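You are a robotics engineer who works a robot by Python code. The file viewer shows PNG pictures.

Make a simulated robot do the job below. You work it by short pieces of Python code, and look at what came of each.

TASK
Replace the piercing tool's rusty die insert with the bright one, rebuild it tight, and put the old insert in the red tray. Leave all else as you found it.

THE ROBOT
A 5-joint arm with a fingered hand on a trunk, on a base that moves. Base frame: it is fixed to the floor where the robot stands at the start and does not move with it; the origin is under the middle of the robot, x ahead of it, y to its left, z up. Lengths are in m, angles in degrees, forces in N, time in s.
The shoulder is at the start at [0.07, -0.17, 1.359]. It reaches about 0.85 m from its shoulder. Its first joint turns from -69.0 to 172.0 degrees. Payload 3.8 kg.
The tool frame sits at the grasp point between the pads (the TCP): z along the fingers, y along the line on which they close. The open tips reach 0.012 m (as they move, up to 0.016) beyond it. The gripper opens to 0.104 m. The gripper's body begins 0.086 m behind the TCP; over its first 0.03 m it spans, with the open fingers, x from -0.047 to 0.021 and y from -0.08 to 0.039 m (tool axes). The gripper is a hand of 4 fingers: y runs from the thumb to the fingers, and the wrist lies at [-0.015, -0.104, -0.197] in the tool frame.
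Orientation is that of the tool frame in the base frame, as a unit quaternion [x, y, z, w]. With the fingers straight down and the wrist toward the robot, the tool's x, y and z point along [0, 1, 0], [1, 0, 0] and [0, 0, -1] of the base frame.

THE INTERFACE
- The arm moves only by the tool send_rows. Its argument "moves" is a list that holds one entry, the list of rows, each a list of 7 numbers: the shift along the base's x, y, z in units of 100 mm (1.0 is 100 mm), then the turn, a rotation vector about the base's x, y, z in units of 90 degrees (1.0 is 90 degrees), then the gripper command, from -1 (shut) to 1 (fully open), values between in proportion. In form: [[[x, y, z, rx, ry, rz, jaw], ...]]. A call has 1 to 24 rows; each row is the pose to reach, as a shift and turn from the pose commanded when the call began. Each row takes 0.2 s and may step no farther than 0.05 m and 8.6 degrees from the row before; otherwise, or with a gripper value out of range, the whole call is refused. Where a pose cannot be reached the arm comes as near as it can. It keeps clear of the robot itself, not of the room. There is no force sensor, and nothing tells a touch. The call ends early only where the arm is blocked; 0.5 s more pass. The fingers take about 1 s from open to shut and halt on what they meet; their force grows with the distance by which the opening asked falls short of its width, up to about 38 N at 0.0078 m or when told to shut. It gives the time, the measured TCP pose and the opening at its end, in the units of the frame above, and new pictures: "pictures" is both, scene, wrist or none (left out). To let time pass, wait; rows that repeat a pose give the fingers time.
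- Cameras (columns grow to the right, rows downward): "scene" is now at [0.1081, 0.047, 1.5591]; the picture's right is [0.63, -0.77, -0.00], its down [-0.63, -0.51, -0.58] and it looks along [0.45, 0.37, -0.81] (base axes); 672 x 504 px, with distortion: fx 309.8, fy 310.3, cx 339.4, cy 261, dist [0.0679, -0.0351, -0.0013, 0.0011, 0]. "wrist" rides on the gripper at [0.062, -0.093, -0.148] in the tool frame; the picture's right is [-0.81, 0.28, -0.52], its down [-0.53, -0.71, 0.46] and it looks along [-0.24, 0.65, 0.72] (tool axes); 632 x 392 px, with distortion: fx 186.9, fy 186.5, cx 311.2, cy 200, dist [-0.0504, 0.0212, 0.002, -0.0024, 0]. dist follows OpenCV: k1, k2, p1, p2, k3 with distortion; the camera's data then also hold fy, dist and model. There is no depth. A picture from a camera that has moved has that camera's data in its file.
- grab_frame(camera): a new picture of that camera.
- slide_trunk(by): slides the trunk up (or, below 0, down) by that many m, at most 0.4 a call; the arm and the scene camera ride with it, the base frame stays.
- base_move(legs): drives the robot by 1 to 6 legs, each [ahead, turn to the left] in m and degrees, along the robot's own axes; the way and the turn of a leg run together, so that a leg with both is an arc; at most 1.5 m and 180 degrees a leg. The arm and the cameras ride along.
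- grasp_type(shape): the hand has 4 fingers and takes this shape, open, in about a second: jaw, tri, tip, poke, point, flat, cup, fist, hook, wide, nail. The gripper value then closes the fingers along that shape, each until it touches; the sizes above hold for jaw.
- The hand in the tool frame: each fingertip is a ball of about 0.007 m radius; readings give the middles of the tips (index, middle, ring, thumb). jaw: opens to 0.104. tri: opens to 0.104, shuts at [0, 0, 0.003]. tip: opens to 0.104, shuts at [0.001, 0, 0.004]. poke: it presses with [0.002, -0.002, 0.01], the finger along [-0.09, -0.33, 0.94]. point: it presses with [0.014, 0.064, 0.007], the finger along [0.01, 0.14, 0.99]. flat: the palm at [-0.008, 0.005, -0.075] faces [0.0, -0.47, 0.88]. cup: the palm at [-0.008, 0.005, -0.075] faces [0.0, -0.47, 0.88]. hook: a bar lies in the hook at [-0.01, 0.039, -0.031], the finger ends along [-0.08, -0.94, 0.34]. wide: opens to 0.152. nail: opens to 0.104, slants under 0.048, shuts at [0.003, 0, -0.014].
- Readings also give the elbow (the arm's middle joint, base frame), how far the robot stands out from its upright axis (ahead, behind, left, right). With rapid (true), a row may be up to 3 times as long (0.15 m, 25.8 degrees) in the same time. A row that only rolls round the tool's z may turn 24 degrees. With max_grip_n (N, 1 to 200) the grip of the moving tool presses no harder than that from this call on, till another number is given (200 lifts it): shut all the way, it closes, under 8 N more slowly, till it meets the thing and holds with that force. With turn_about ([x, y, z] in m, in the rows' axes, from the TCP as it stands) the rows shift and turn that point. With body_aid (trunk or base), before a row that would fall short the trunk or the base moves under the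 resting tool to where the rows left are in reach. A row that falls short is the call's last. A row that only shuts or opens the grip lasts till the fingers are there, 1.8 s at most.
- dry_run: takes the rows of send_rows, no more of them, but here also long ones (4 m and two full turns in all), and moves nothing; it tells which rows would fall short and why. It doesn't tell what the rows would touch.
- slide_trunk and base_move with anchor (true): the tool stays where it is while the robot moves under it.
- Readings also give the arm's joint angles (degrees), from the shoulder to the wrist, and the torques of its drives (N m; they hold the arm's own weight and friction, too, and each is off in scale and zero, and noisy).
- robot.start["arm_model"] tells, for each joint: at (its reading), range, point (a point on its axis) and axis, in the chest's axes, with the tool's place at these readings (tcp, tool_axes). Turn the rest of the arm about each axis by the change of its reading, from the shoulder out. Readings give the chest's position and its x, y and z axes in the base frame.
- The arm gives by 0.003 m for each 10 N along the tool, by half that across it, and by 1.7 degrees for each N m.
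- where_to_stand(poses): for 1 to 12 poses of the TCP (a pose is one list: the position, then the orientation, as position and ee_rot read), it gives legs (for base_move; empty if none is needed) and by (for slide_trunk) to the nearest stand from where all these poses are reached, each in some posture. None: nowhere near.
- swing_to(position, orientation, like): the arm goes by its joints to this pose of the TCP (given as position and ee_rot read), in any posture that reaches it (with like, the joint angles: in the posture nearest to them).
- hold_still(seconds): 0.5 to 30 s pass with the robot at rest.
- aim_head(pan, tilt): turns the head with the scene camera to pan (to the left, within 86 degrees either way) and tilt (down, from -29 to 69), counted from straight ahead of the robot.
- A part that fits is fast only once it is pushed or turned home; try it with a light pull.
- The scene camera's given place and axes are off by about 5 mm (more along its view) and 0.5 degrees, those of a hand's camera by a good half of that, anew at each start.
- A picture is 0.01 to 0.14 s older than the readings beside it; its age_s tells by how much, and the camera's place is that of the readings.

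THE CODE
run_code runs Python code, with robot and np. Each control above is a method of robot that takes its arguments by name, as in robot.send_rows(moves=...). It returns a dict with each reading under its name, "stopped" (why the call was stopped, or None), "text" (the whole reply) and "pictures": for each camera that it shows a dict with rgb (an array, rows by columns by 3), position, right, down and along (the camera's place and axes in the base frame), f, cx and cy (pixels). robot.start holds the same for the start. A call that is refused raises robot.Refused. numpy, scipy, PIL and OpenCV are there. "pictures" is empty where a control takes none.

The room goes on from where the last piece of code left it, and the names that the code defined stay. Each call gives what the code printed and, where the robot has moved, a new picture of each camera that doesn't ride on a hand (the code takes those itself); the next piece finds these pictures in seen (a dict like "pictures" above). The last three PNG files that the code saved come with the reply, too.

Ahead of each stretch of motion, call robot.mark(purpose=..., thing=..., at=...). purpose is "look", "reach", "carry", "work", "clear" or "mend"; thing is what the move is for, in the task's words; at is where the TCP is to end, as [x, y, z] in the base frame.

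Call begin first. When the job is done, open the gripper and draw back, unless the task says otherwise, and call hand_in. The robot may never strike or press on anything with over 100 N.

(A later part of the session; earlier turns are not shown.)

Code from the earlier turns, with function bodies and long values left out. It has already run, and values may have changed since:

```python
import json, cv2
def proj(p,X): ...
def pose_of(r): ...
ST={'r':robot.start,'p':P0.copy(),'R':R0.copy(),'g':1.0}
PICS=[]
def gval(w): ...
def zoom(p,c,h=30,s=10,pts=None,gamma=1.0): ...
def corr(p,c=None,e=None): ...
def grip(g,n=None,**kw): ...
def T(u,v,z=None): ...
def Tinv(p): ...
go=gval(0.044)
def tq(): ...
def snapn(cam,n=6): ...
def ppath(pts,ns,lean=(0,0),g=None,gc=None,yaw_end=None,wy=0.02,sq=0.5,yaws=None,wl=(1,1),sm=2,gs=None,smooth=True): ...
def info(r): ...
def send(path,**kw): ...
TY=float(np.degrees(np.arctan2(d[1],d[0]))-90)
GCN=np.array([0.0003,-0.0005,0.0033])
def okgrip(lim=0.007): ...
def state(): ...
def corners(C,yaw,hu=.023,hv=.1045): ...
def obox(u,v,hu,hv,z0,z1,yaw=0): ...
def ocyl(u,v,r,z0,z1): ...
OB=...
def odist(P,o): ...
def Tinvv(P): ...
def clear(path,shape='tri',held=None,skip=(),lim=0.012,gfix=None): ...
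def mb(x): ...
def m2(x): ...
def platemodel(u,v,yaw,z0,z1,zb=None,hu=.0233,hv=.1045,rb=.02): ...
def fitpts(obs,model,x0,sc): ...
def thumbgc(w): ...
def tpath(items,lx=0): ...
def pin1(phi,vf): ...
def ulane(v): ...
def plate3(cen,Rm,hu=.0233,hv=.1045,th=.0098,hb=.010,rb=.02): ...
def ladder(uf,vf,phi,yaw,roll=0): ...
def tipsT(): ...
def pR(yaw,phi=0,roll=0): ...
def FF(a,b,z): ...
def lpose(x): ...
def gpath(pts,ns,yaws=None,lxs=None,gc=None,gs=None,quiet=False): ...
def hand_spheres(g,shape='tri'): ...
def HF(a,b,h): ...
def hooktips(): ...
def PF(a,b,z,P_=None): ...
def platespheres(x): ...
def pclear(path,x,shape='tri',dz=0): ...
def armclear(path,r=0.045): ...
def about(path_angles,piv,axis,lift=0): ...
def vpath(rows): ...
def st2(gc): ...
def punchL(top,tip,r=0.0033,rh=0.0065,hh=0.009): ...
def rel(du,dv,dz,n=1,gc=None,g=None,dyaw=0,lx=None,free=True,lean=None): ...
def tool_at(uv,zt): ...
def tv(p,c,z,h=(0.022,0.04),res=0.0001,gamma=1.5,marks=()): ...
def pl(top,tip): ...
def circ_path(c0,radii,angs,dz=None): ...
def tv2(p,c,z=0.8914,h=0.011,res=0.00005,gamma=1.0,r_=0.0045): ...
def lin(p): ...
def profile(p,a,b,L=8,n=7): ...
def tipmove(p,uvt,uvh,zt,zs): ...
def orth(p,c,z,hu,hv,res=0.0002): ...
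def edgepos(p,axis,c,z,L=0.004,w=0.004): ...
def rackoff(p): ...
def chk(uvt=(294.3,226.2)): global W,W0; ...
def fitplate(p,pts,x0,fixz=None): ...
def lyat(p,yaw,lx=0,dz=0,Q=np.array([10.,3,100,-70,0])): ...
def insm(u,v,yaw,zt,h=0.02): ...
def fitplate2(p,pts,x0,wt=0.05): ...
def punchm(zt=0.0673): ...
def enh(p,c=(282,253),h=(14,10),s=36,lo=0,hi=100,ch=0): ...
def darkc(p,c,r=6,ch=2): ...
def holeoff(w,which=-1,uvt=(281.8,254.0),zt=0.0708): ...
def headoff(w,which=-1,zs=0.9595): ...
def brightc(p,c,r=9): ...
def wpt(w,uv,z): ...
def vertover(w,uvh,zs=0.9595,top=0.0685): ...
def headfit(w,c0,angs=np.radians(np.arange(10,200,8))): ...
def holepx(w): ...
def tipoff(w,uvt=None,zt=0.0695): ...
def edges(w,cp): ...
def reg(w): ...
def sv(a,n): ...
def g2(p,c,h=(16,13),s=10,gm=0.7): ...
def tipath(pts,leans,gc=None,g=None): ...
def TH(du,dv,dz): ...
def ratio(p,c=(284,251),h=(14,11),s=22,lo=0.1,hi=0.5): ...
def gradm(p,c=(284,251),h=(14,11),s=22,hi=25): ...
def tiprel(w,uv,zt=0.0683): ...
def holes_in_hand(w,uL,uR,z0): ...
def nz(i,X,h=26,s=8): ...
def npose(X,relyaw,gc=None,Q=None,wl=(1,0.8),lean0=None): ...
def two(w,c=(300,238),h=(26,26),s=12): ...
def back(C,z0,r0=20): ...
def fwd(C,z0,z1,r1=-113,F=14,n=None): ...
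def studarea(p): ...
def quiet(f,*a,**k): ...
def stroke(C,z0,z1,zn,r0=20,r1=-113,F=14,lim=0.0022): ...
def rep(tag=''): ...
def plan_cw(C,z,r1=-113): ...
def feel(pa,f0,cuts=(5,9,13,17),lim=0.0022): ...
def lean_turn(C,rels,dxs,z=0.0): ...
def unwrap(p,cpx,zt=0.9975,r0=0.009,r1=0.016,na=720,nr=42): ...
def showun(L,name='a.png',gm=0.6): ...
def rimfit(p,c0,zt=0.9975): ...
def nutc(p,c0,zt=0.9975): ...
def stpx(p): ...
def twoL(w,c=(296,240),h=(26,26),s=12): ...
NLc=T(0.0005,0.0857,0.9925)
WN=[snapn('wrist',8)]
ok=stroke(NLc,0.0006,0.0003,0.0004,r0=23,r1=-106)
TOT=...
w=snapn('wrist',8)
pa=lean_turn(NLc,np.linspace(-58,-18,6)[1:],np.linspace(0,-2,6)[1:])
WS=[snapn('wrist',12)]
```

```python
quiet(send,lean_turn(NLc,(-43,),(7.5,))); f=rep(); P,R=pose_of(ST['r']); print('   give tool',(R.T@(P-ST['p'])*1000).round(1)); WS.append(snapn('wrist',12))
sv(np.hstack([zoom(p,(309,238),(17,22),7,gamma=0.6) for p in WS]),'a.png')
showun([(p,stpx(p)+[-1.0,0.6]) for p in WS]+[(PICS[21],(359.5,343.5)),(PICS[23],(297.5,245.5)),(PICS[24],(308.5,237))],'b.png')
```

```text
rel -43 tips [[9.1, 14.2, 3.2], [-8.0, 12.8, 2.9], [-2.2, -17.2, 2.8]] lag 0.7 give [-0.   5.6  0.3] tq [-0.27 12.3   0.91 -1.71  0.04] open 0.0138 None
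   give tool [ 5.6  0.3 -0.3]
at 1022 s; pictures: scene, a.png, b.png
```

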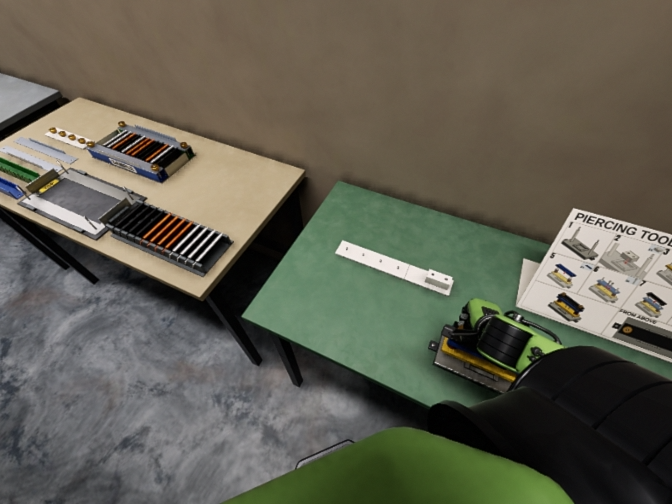

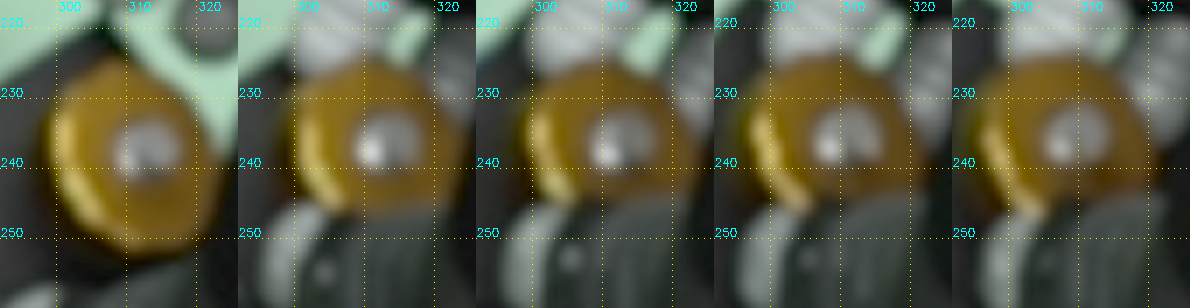

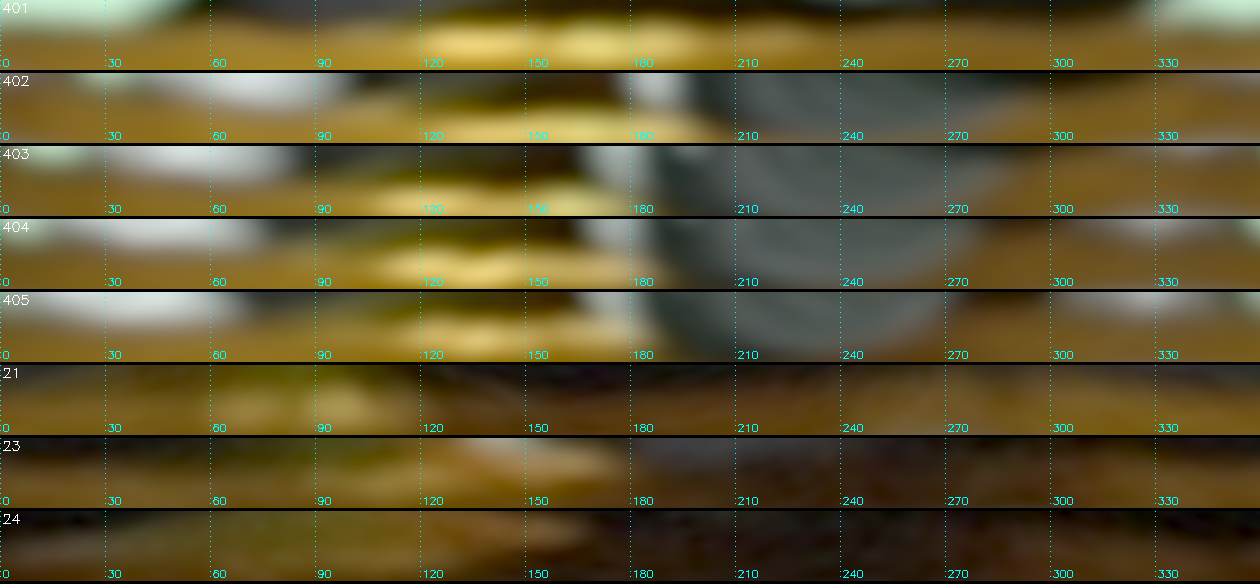

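```python
robot.mark(purpose="clear",thing="piercing tool",at=[float(x) for x in T(-0.07,0.26,1.09)])
quiet(send,[(ST['p'],ST['R'],go)])
OB['nutL']=('c',0.0005,0.0855,0.0145,0.982,0.999)
a=Tinv(ST['p']+ST['R']@GCN); print(a.round(4))
r=ppath([T(a[0],a[1]+0.002,1.02),T(-0.005,0.13,1.05),T(-0.05,0.26,1.08)],[2,2,4],lean=(0,0),gc=GCN,gs=[go,go,gval(0.055),gval(0.07),gval(0.085),gval(0.1),1,1],yaw_end=TY+25); info(r); clear(r['path'],lim=0.02); armclear(r['path'])
assert np.abs(r['t']).max()<12
send(r['path']); st2(GCN)
w=snapn('wrist',8); s=snapn('scene',8)
sv(zoom(w,(316,196),(316,196),2,gamma=0.8),'a.png')
sv(zoom(w,proj(corr(w),T(0,0.02,0.93))[0],(70,60),8,gamma=0.7),'b.png')
sv(zoom(s,proj(corr(s),T(0,0.02,0.93))[0],(60,45),9,gamma=0.8),'c.png')
```

```text
[0.0009 0.0782 0.9925]
yaw [  3.  -4. -10.  -8.  -4.   4.  11.  18.  25.] 
lean [0.5 0.1 0.7 0.4 0.5 0.3 0.6 0.9 1.3] end [0.61 1.12] [-13.  17. 136. -89.  30.] rot 7.7 step 0.035
clearances mm: {'nutL/thumb': (np.float64(7.0), 0), 'nutL/finger': (np.float64(9.0), 0), 'black/finger': (np.float64(10.5), 0), 'black/thumb': (np.float64(11.1), 0), 'studL/thumb': (np.float64(16.9), 0), 'pilL/thumb': (np.float64(17.2), 0), 'pilL/finger': (np.float64(19.2), 0), 'studL/finger': (np.float64(20.0), 0)}
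forearm (np.float64(0.1818), 'nutL', 0)
t 1025.9 p [0.3491 0.5809 1.0845] yaw 40.72 lean [1.01 0.55] err [2.5 3.9 1.2] open 0.1037 q [-11.9  16.4 135.4 -90.3  29. ] tq [2.21 5.06 5.33 0.75 0.18] chest [-0.0406, 0.3568, 1.4825] hd 61.29 stopped None
AT [-0.0465  0.263   1.0812] yaw 25.2 lean [1.  0.5] tips [ 9.3 57.9  2.9] [-9.3 59.   4.3] [  0.2 -60.4   1.8] give [3.5 3.1 1.2] F [-9.3  5.2  1.9]
at 1026 s; pictures: scene, a.png, b.png, c.png
```

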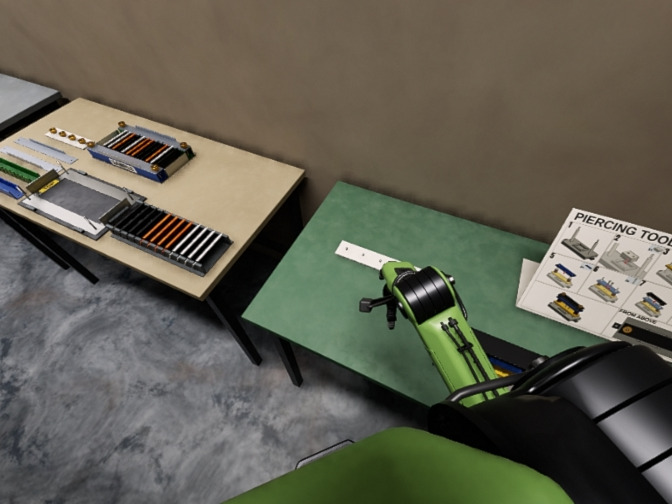

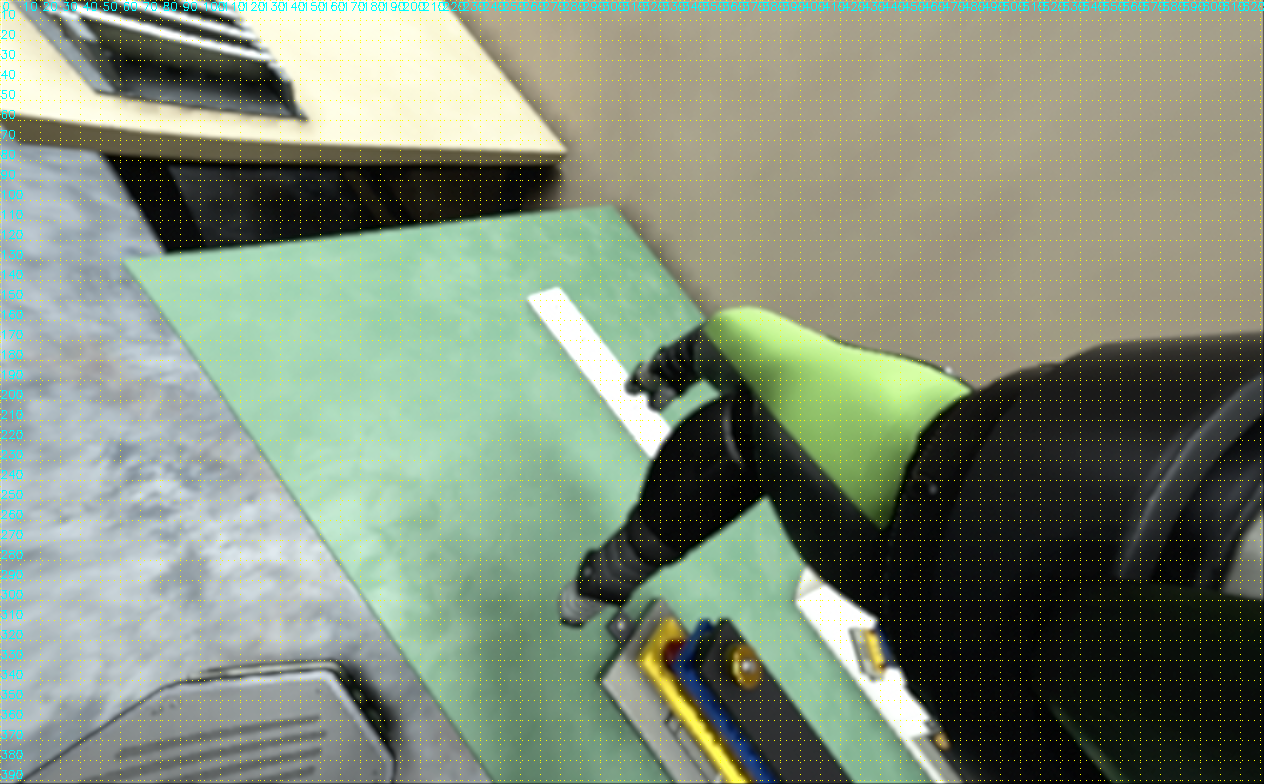

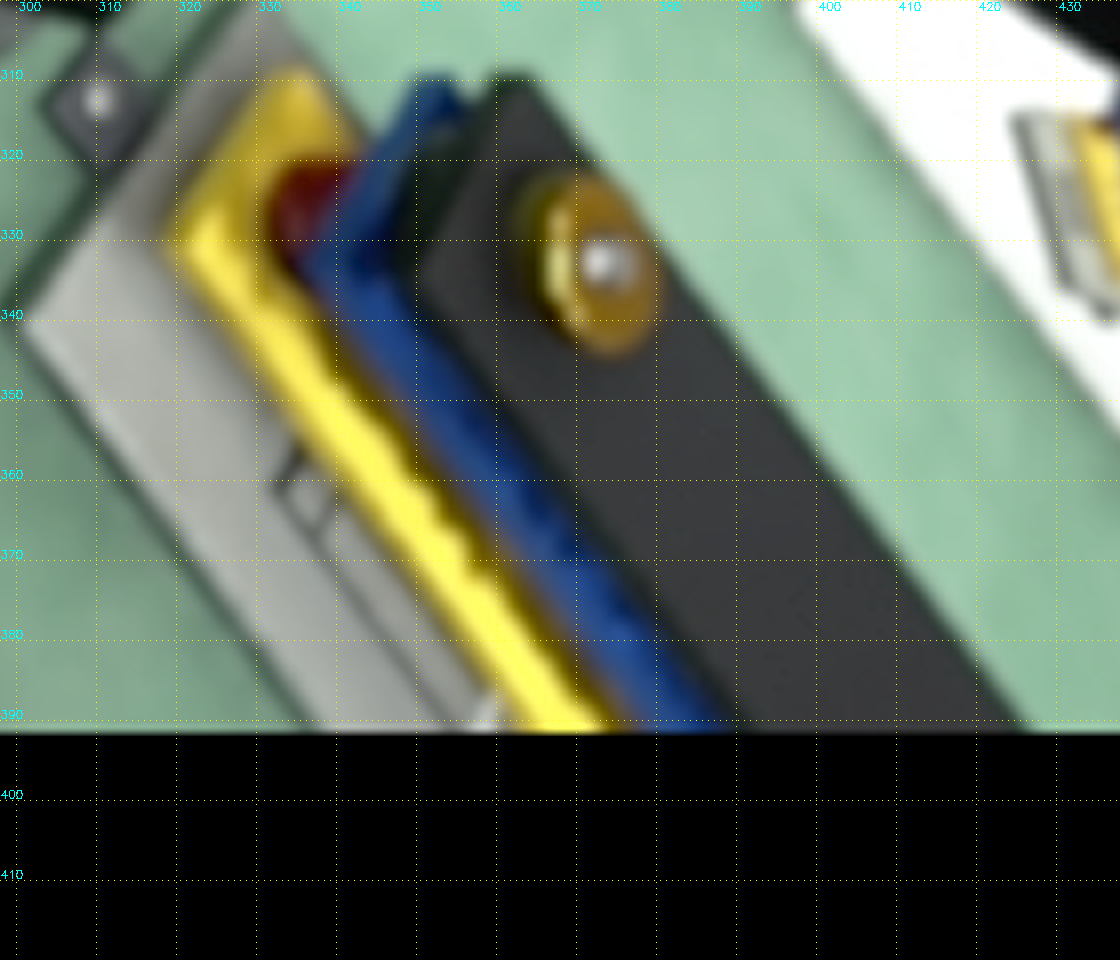

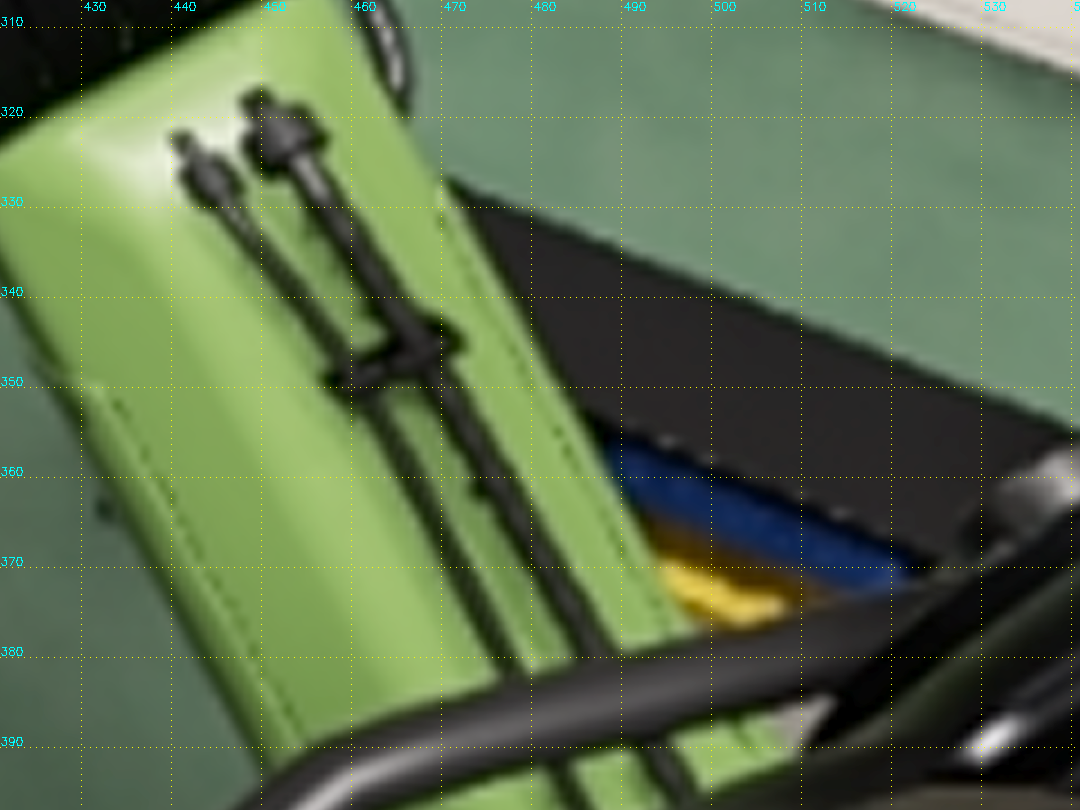

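```python
sc=[p for p in PICS if p['rgb'].shape[1]==672]; print([p['i'] for p in sc][-6:])
def topv(p,z=0.8535,u0=-0.17,u1=0.42,v0=-0.66,v1=0.58,res=0.00125):
    U,V=np.meshgrid(np.arange(u1,u0,-res),np.arange(v1,v0,-res),indexing='ij'); o=T(0,0,z); X=o+U[...,None]*(T(1,0,z)-o)+V[...,None]*(T(0,1,z)-o)
    uv=proj(corr(p),X.reshape(-1,3)).reshape(*U.shape,2).astype('f4'); return cv2.remap(p['rgb'],uv[...,0],uv[...,1],cv2.INTER_CUBIC)
sv(np.vstack([topv(PICS[11]),topv(sc[-2])]),'a.png')
sv(np.hstack([zoom(PICS[21],proj(corr(PICS[21]),T(0,0.0855,0.99))[0],(44,40),7,gamma=0.7),zoom(w,proj(corr(w),T(0,0.0855,0.99))[0],(36,40),7,gamma=0.7)]),'b.png')
```

```text
[296, 310, 319, 339, 349, 407]
at 1026 s; pictures: a.png, b.png
```

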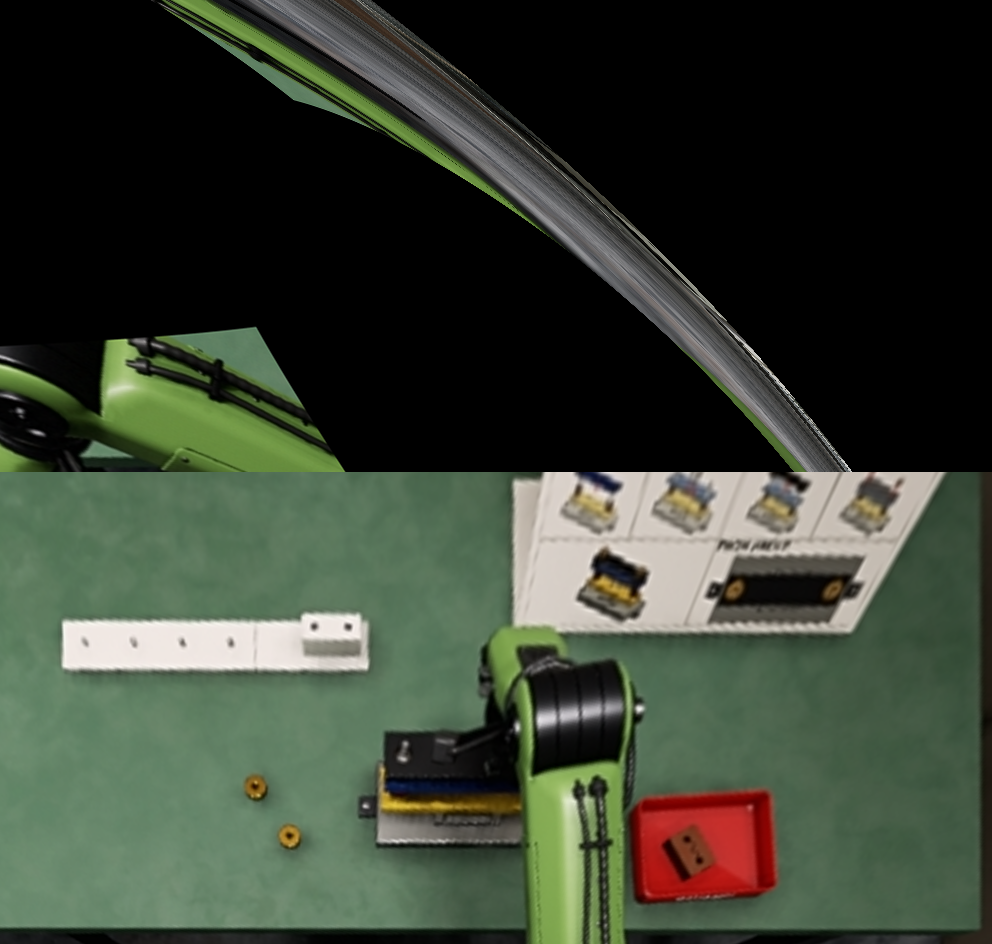

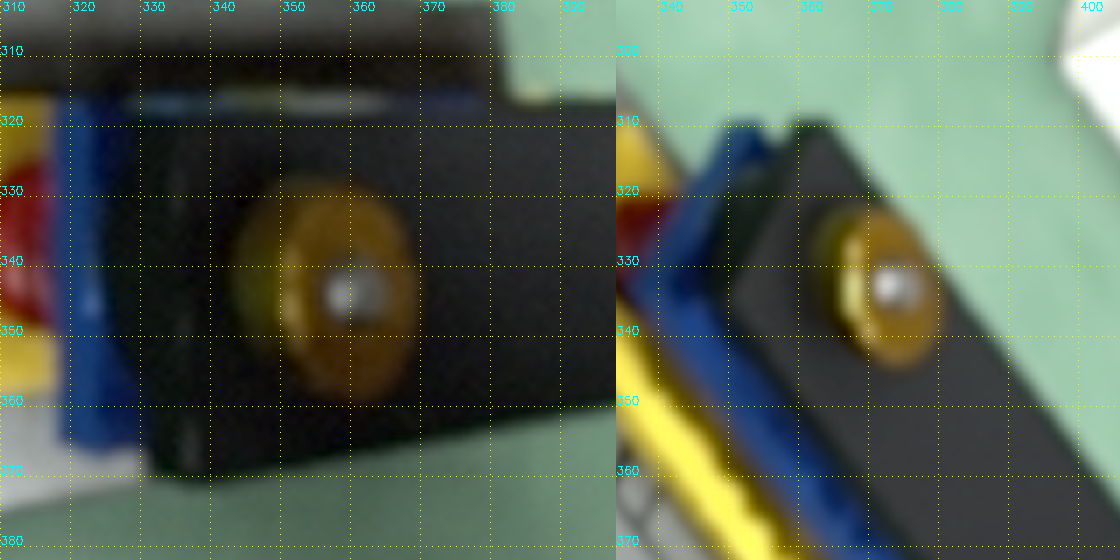

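```python
sv(np.vstack([topv(PICS[0]),topv(sc[-2])]),'a.png')
sv(np.hstack([PICS[0]['rgb'],sc[-1]['rgb']]),'b.png')
```

```text
at 1026 s; pictures: a.png, b.png
```

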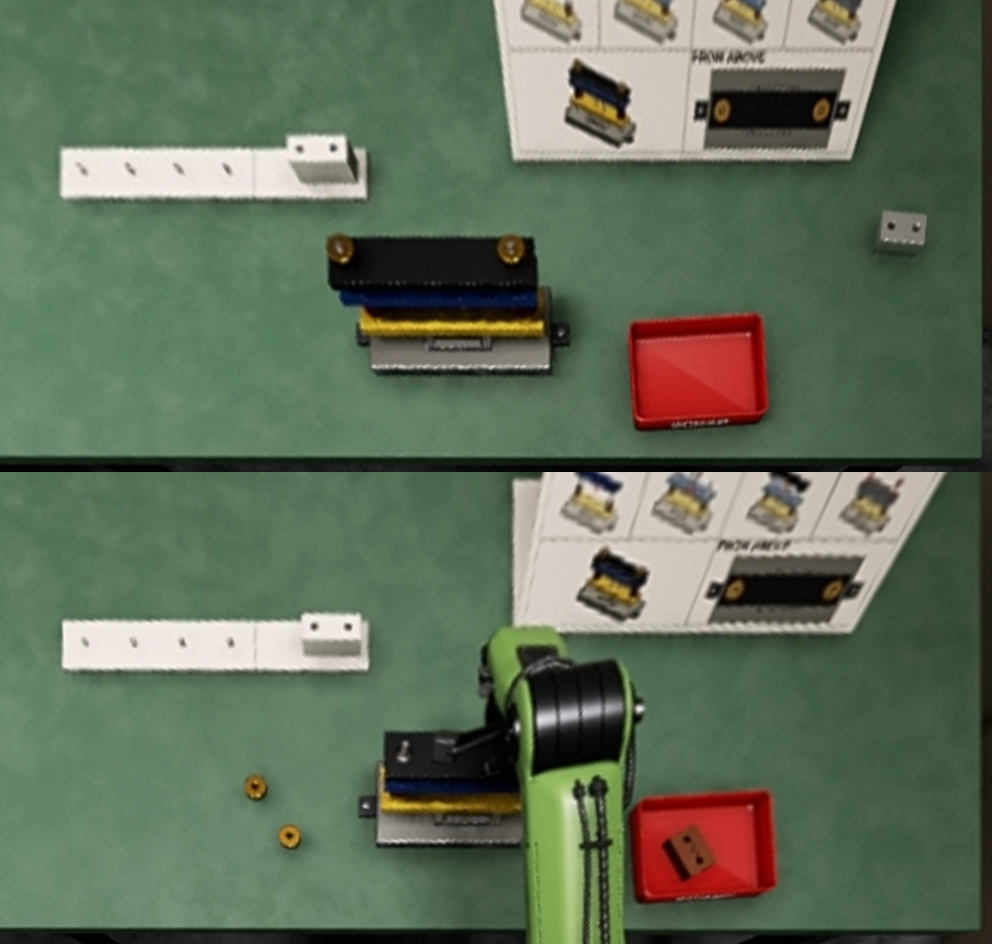

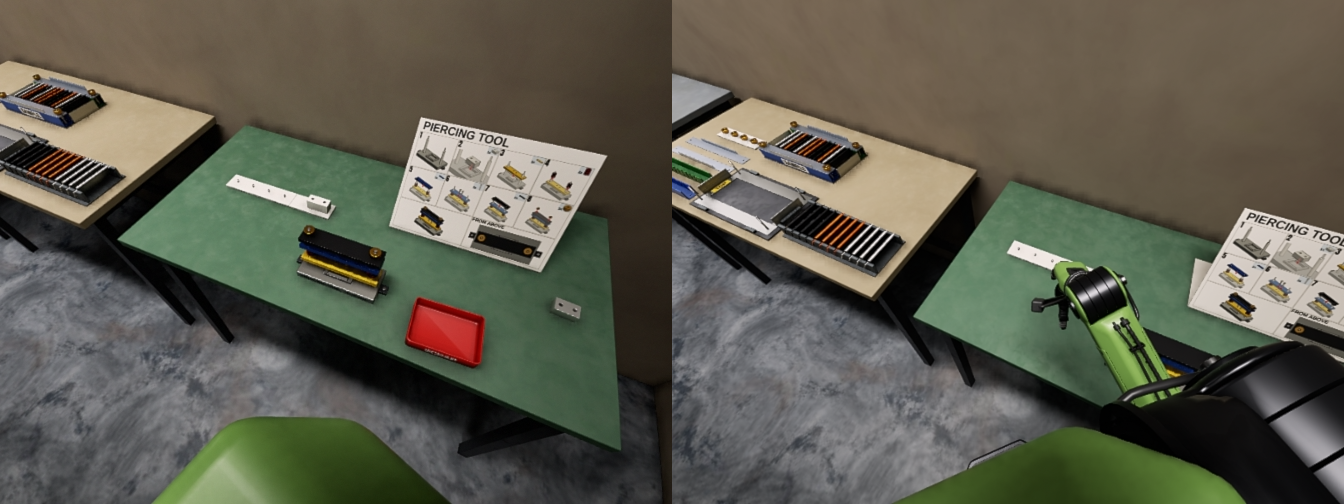

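Request:
hand_in()

```text
Handed in.
```

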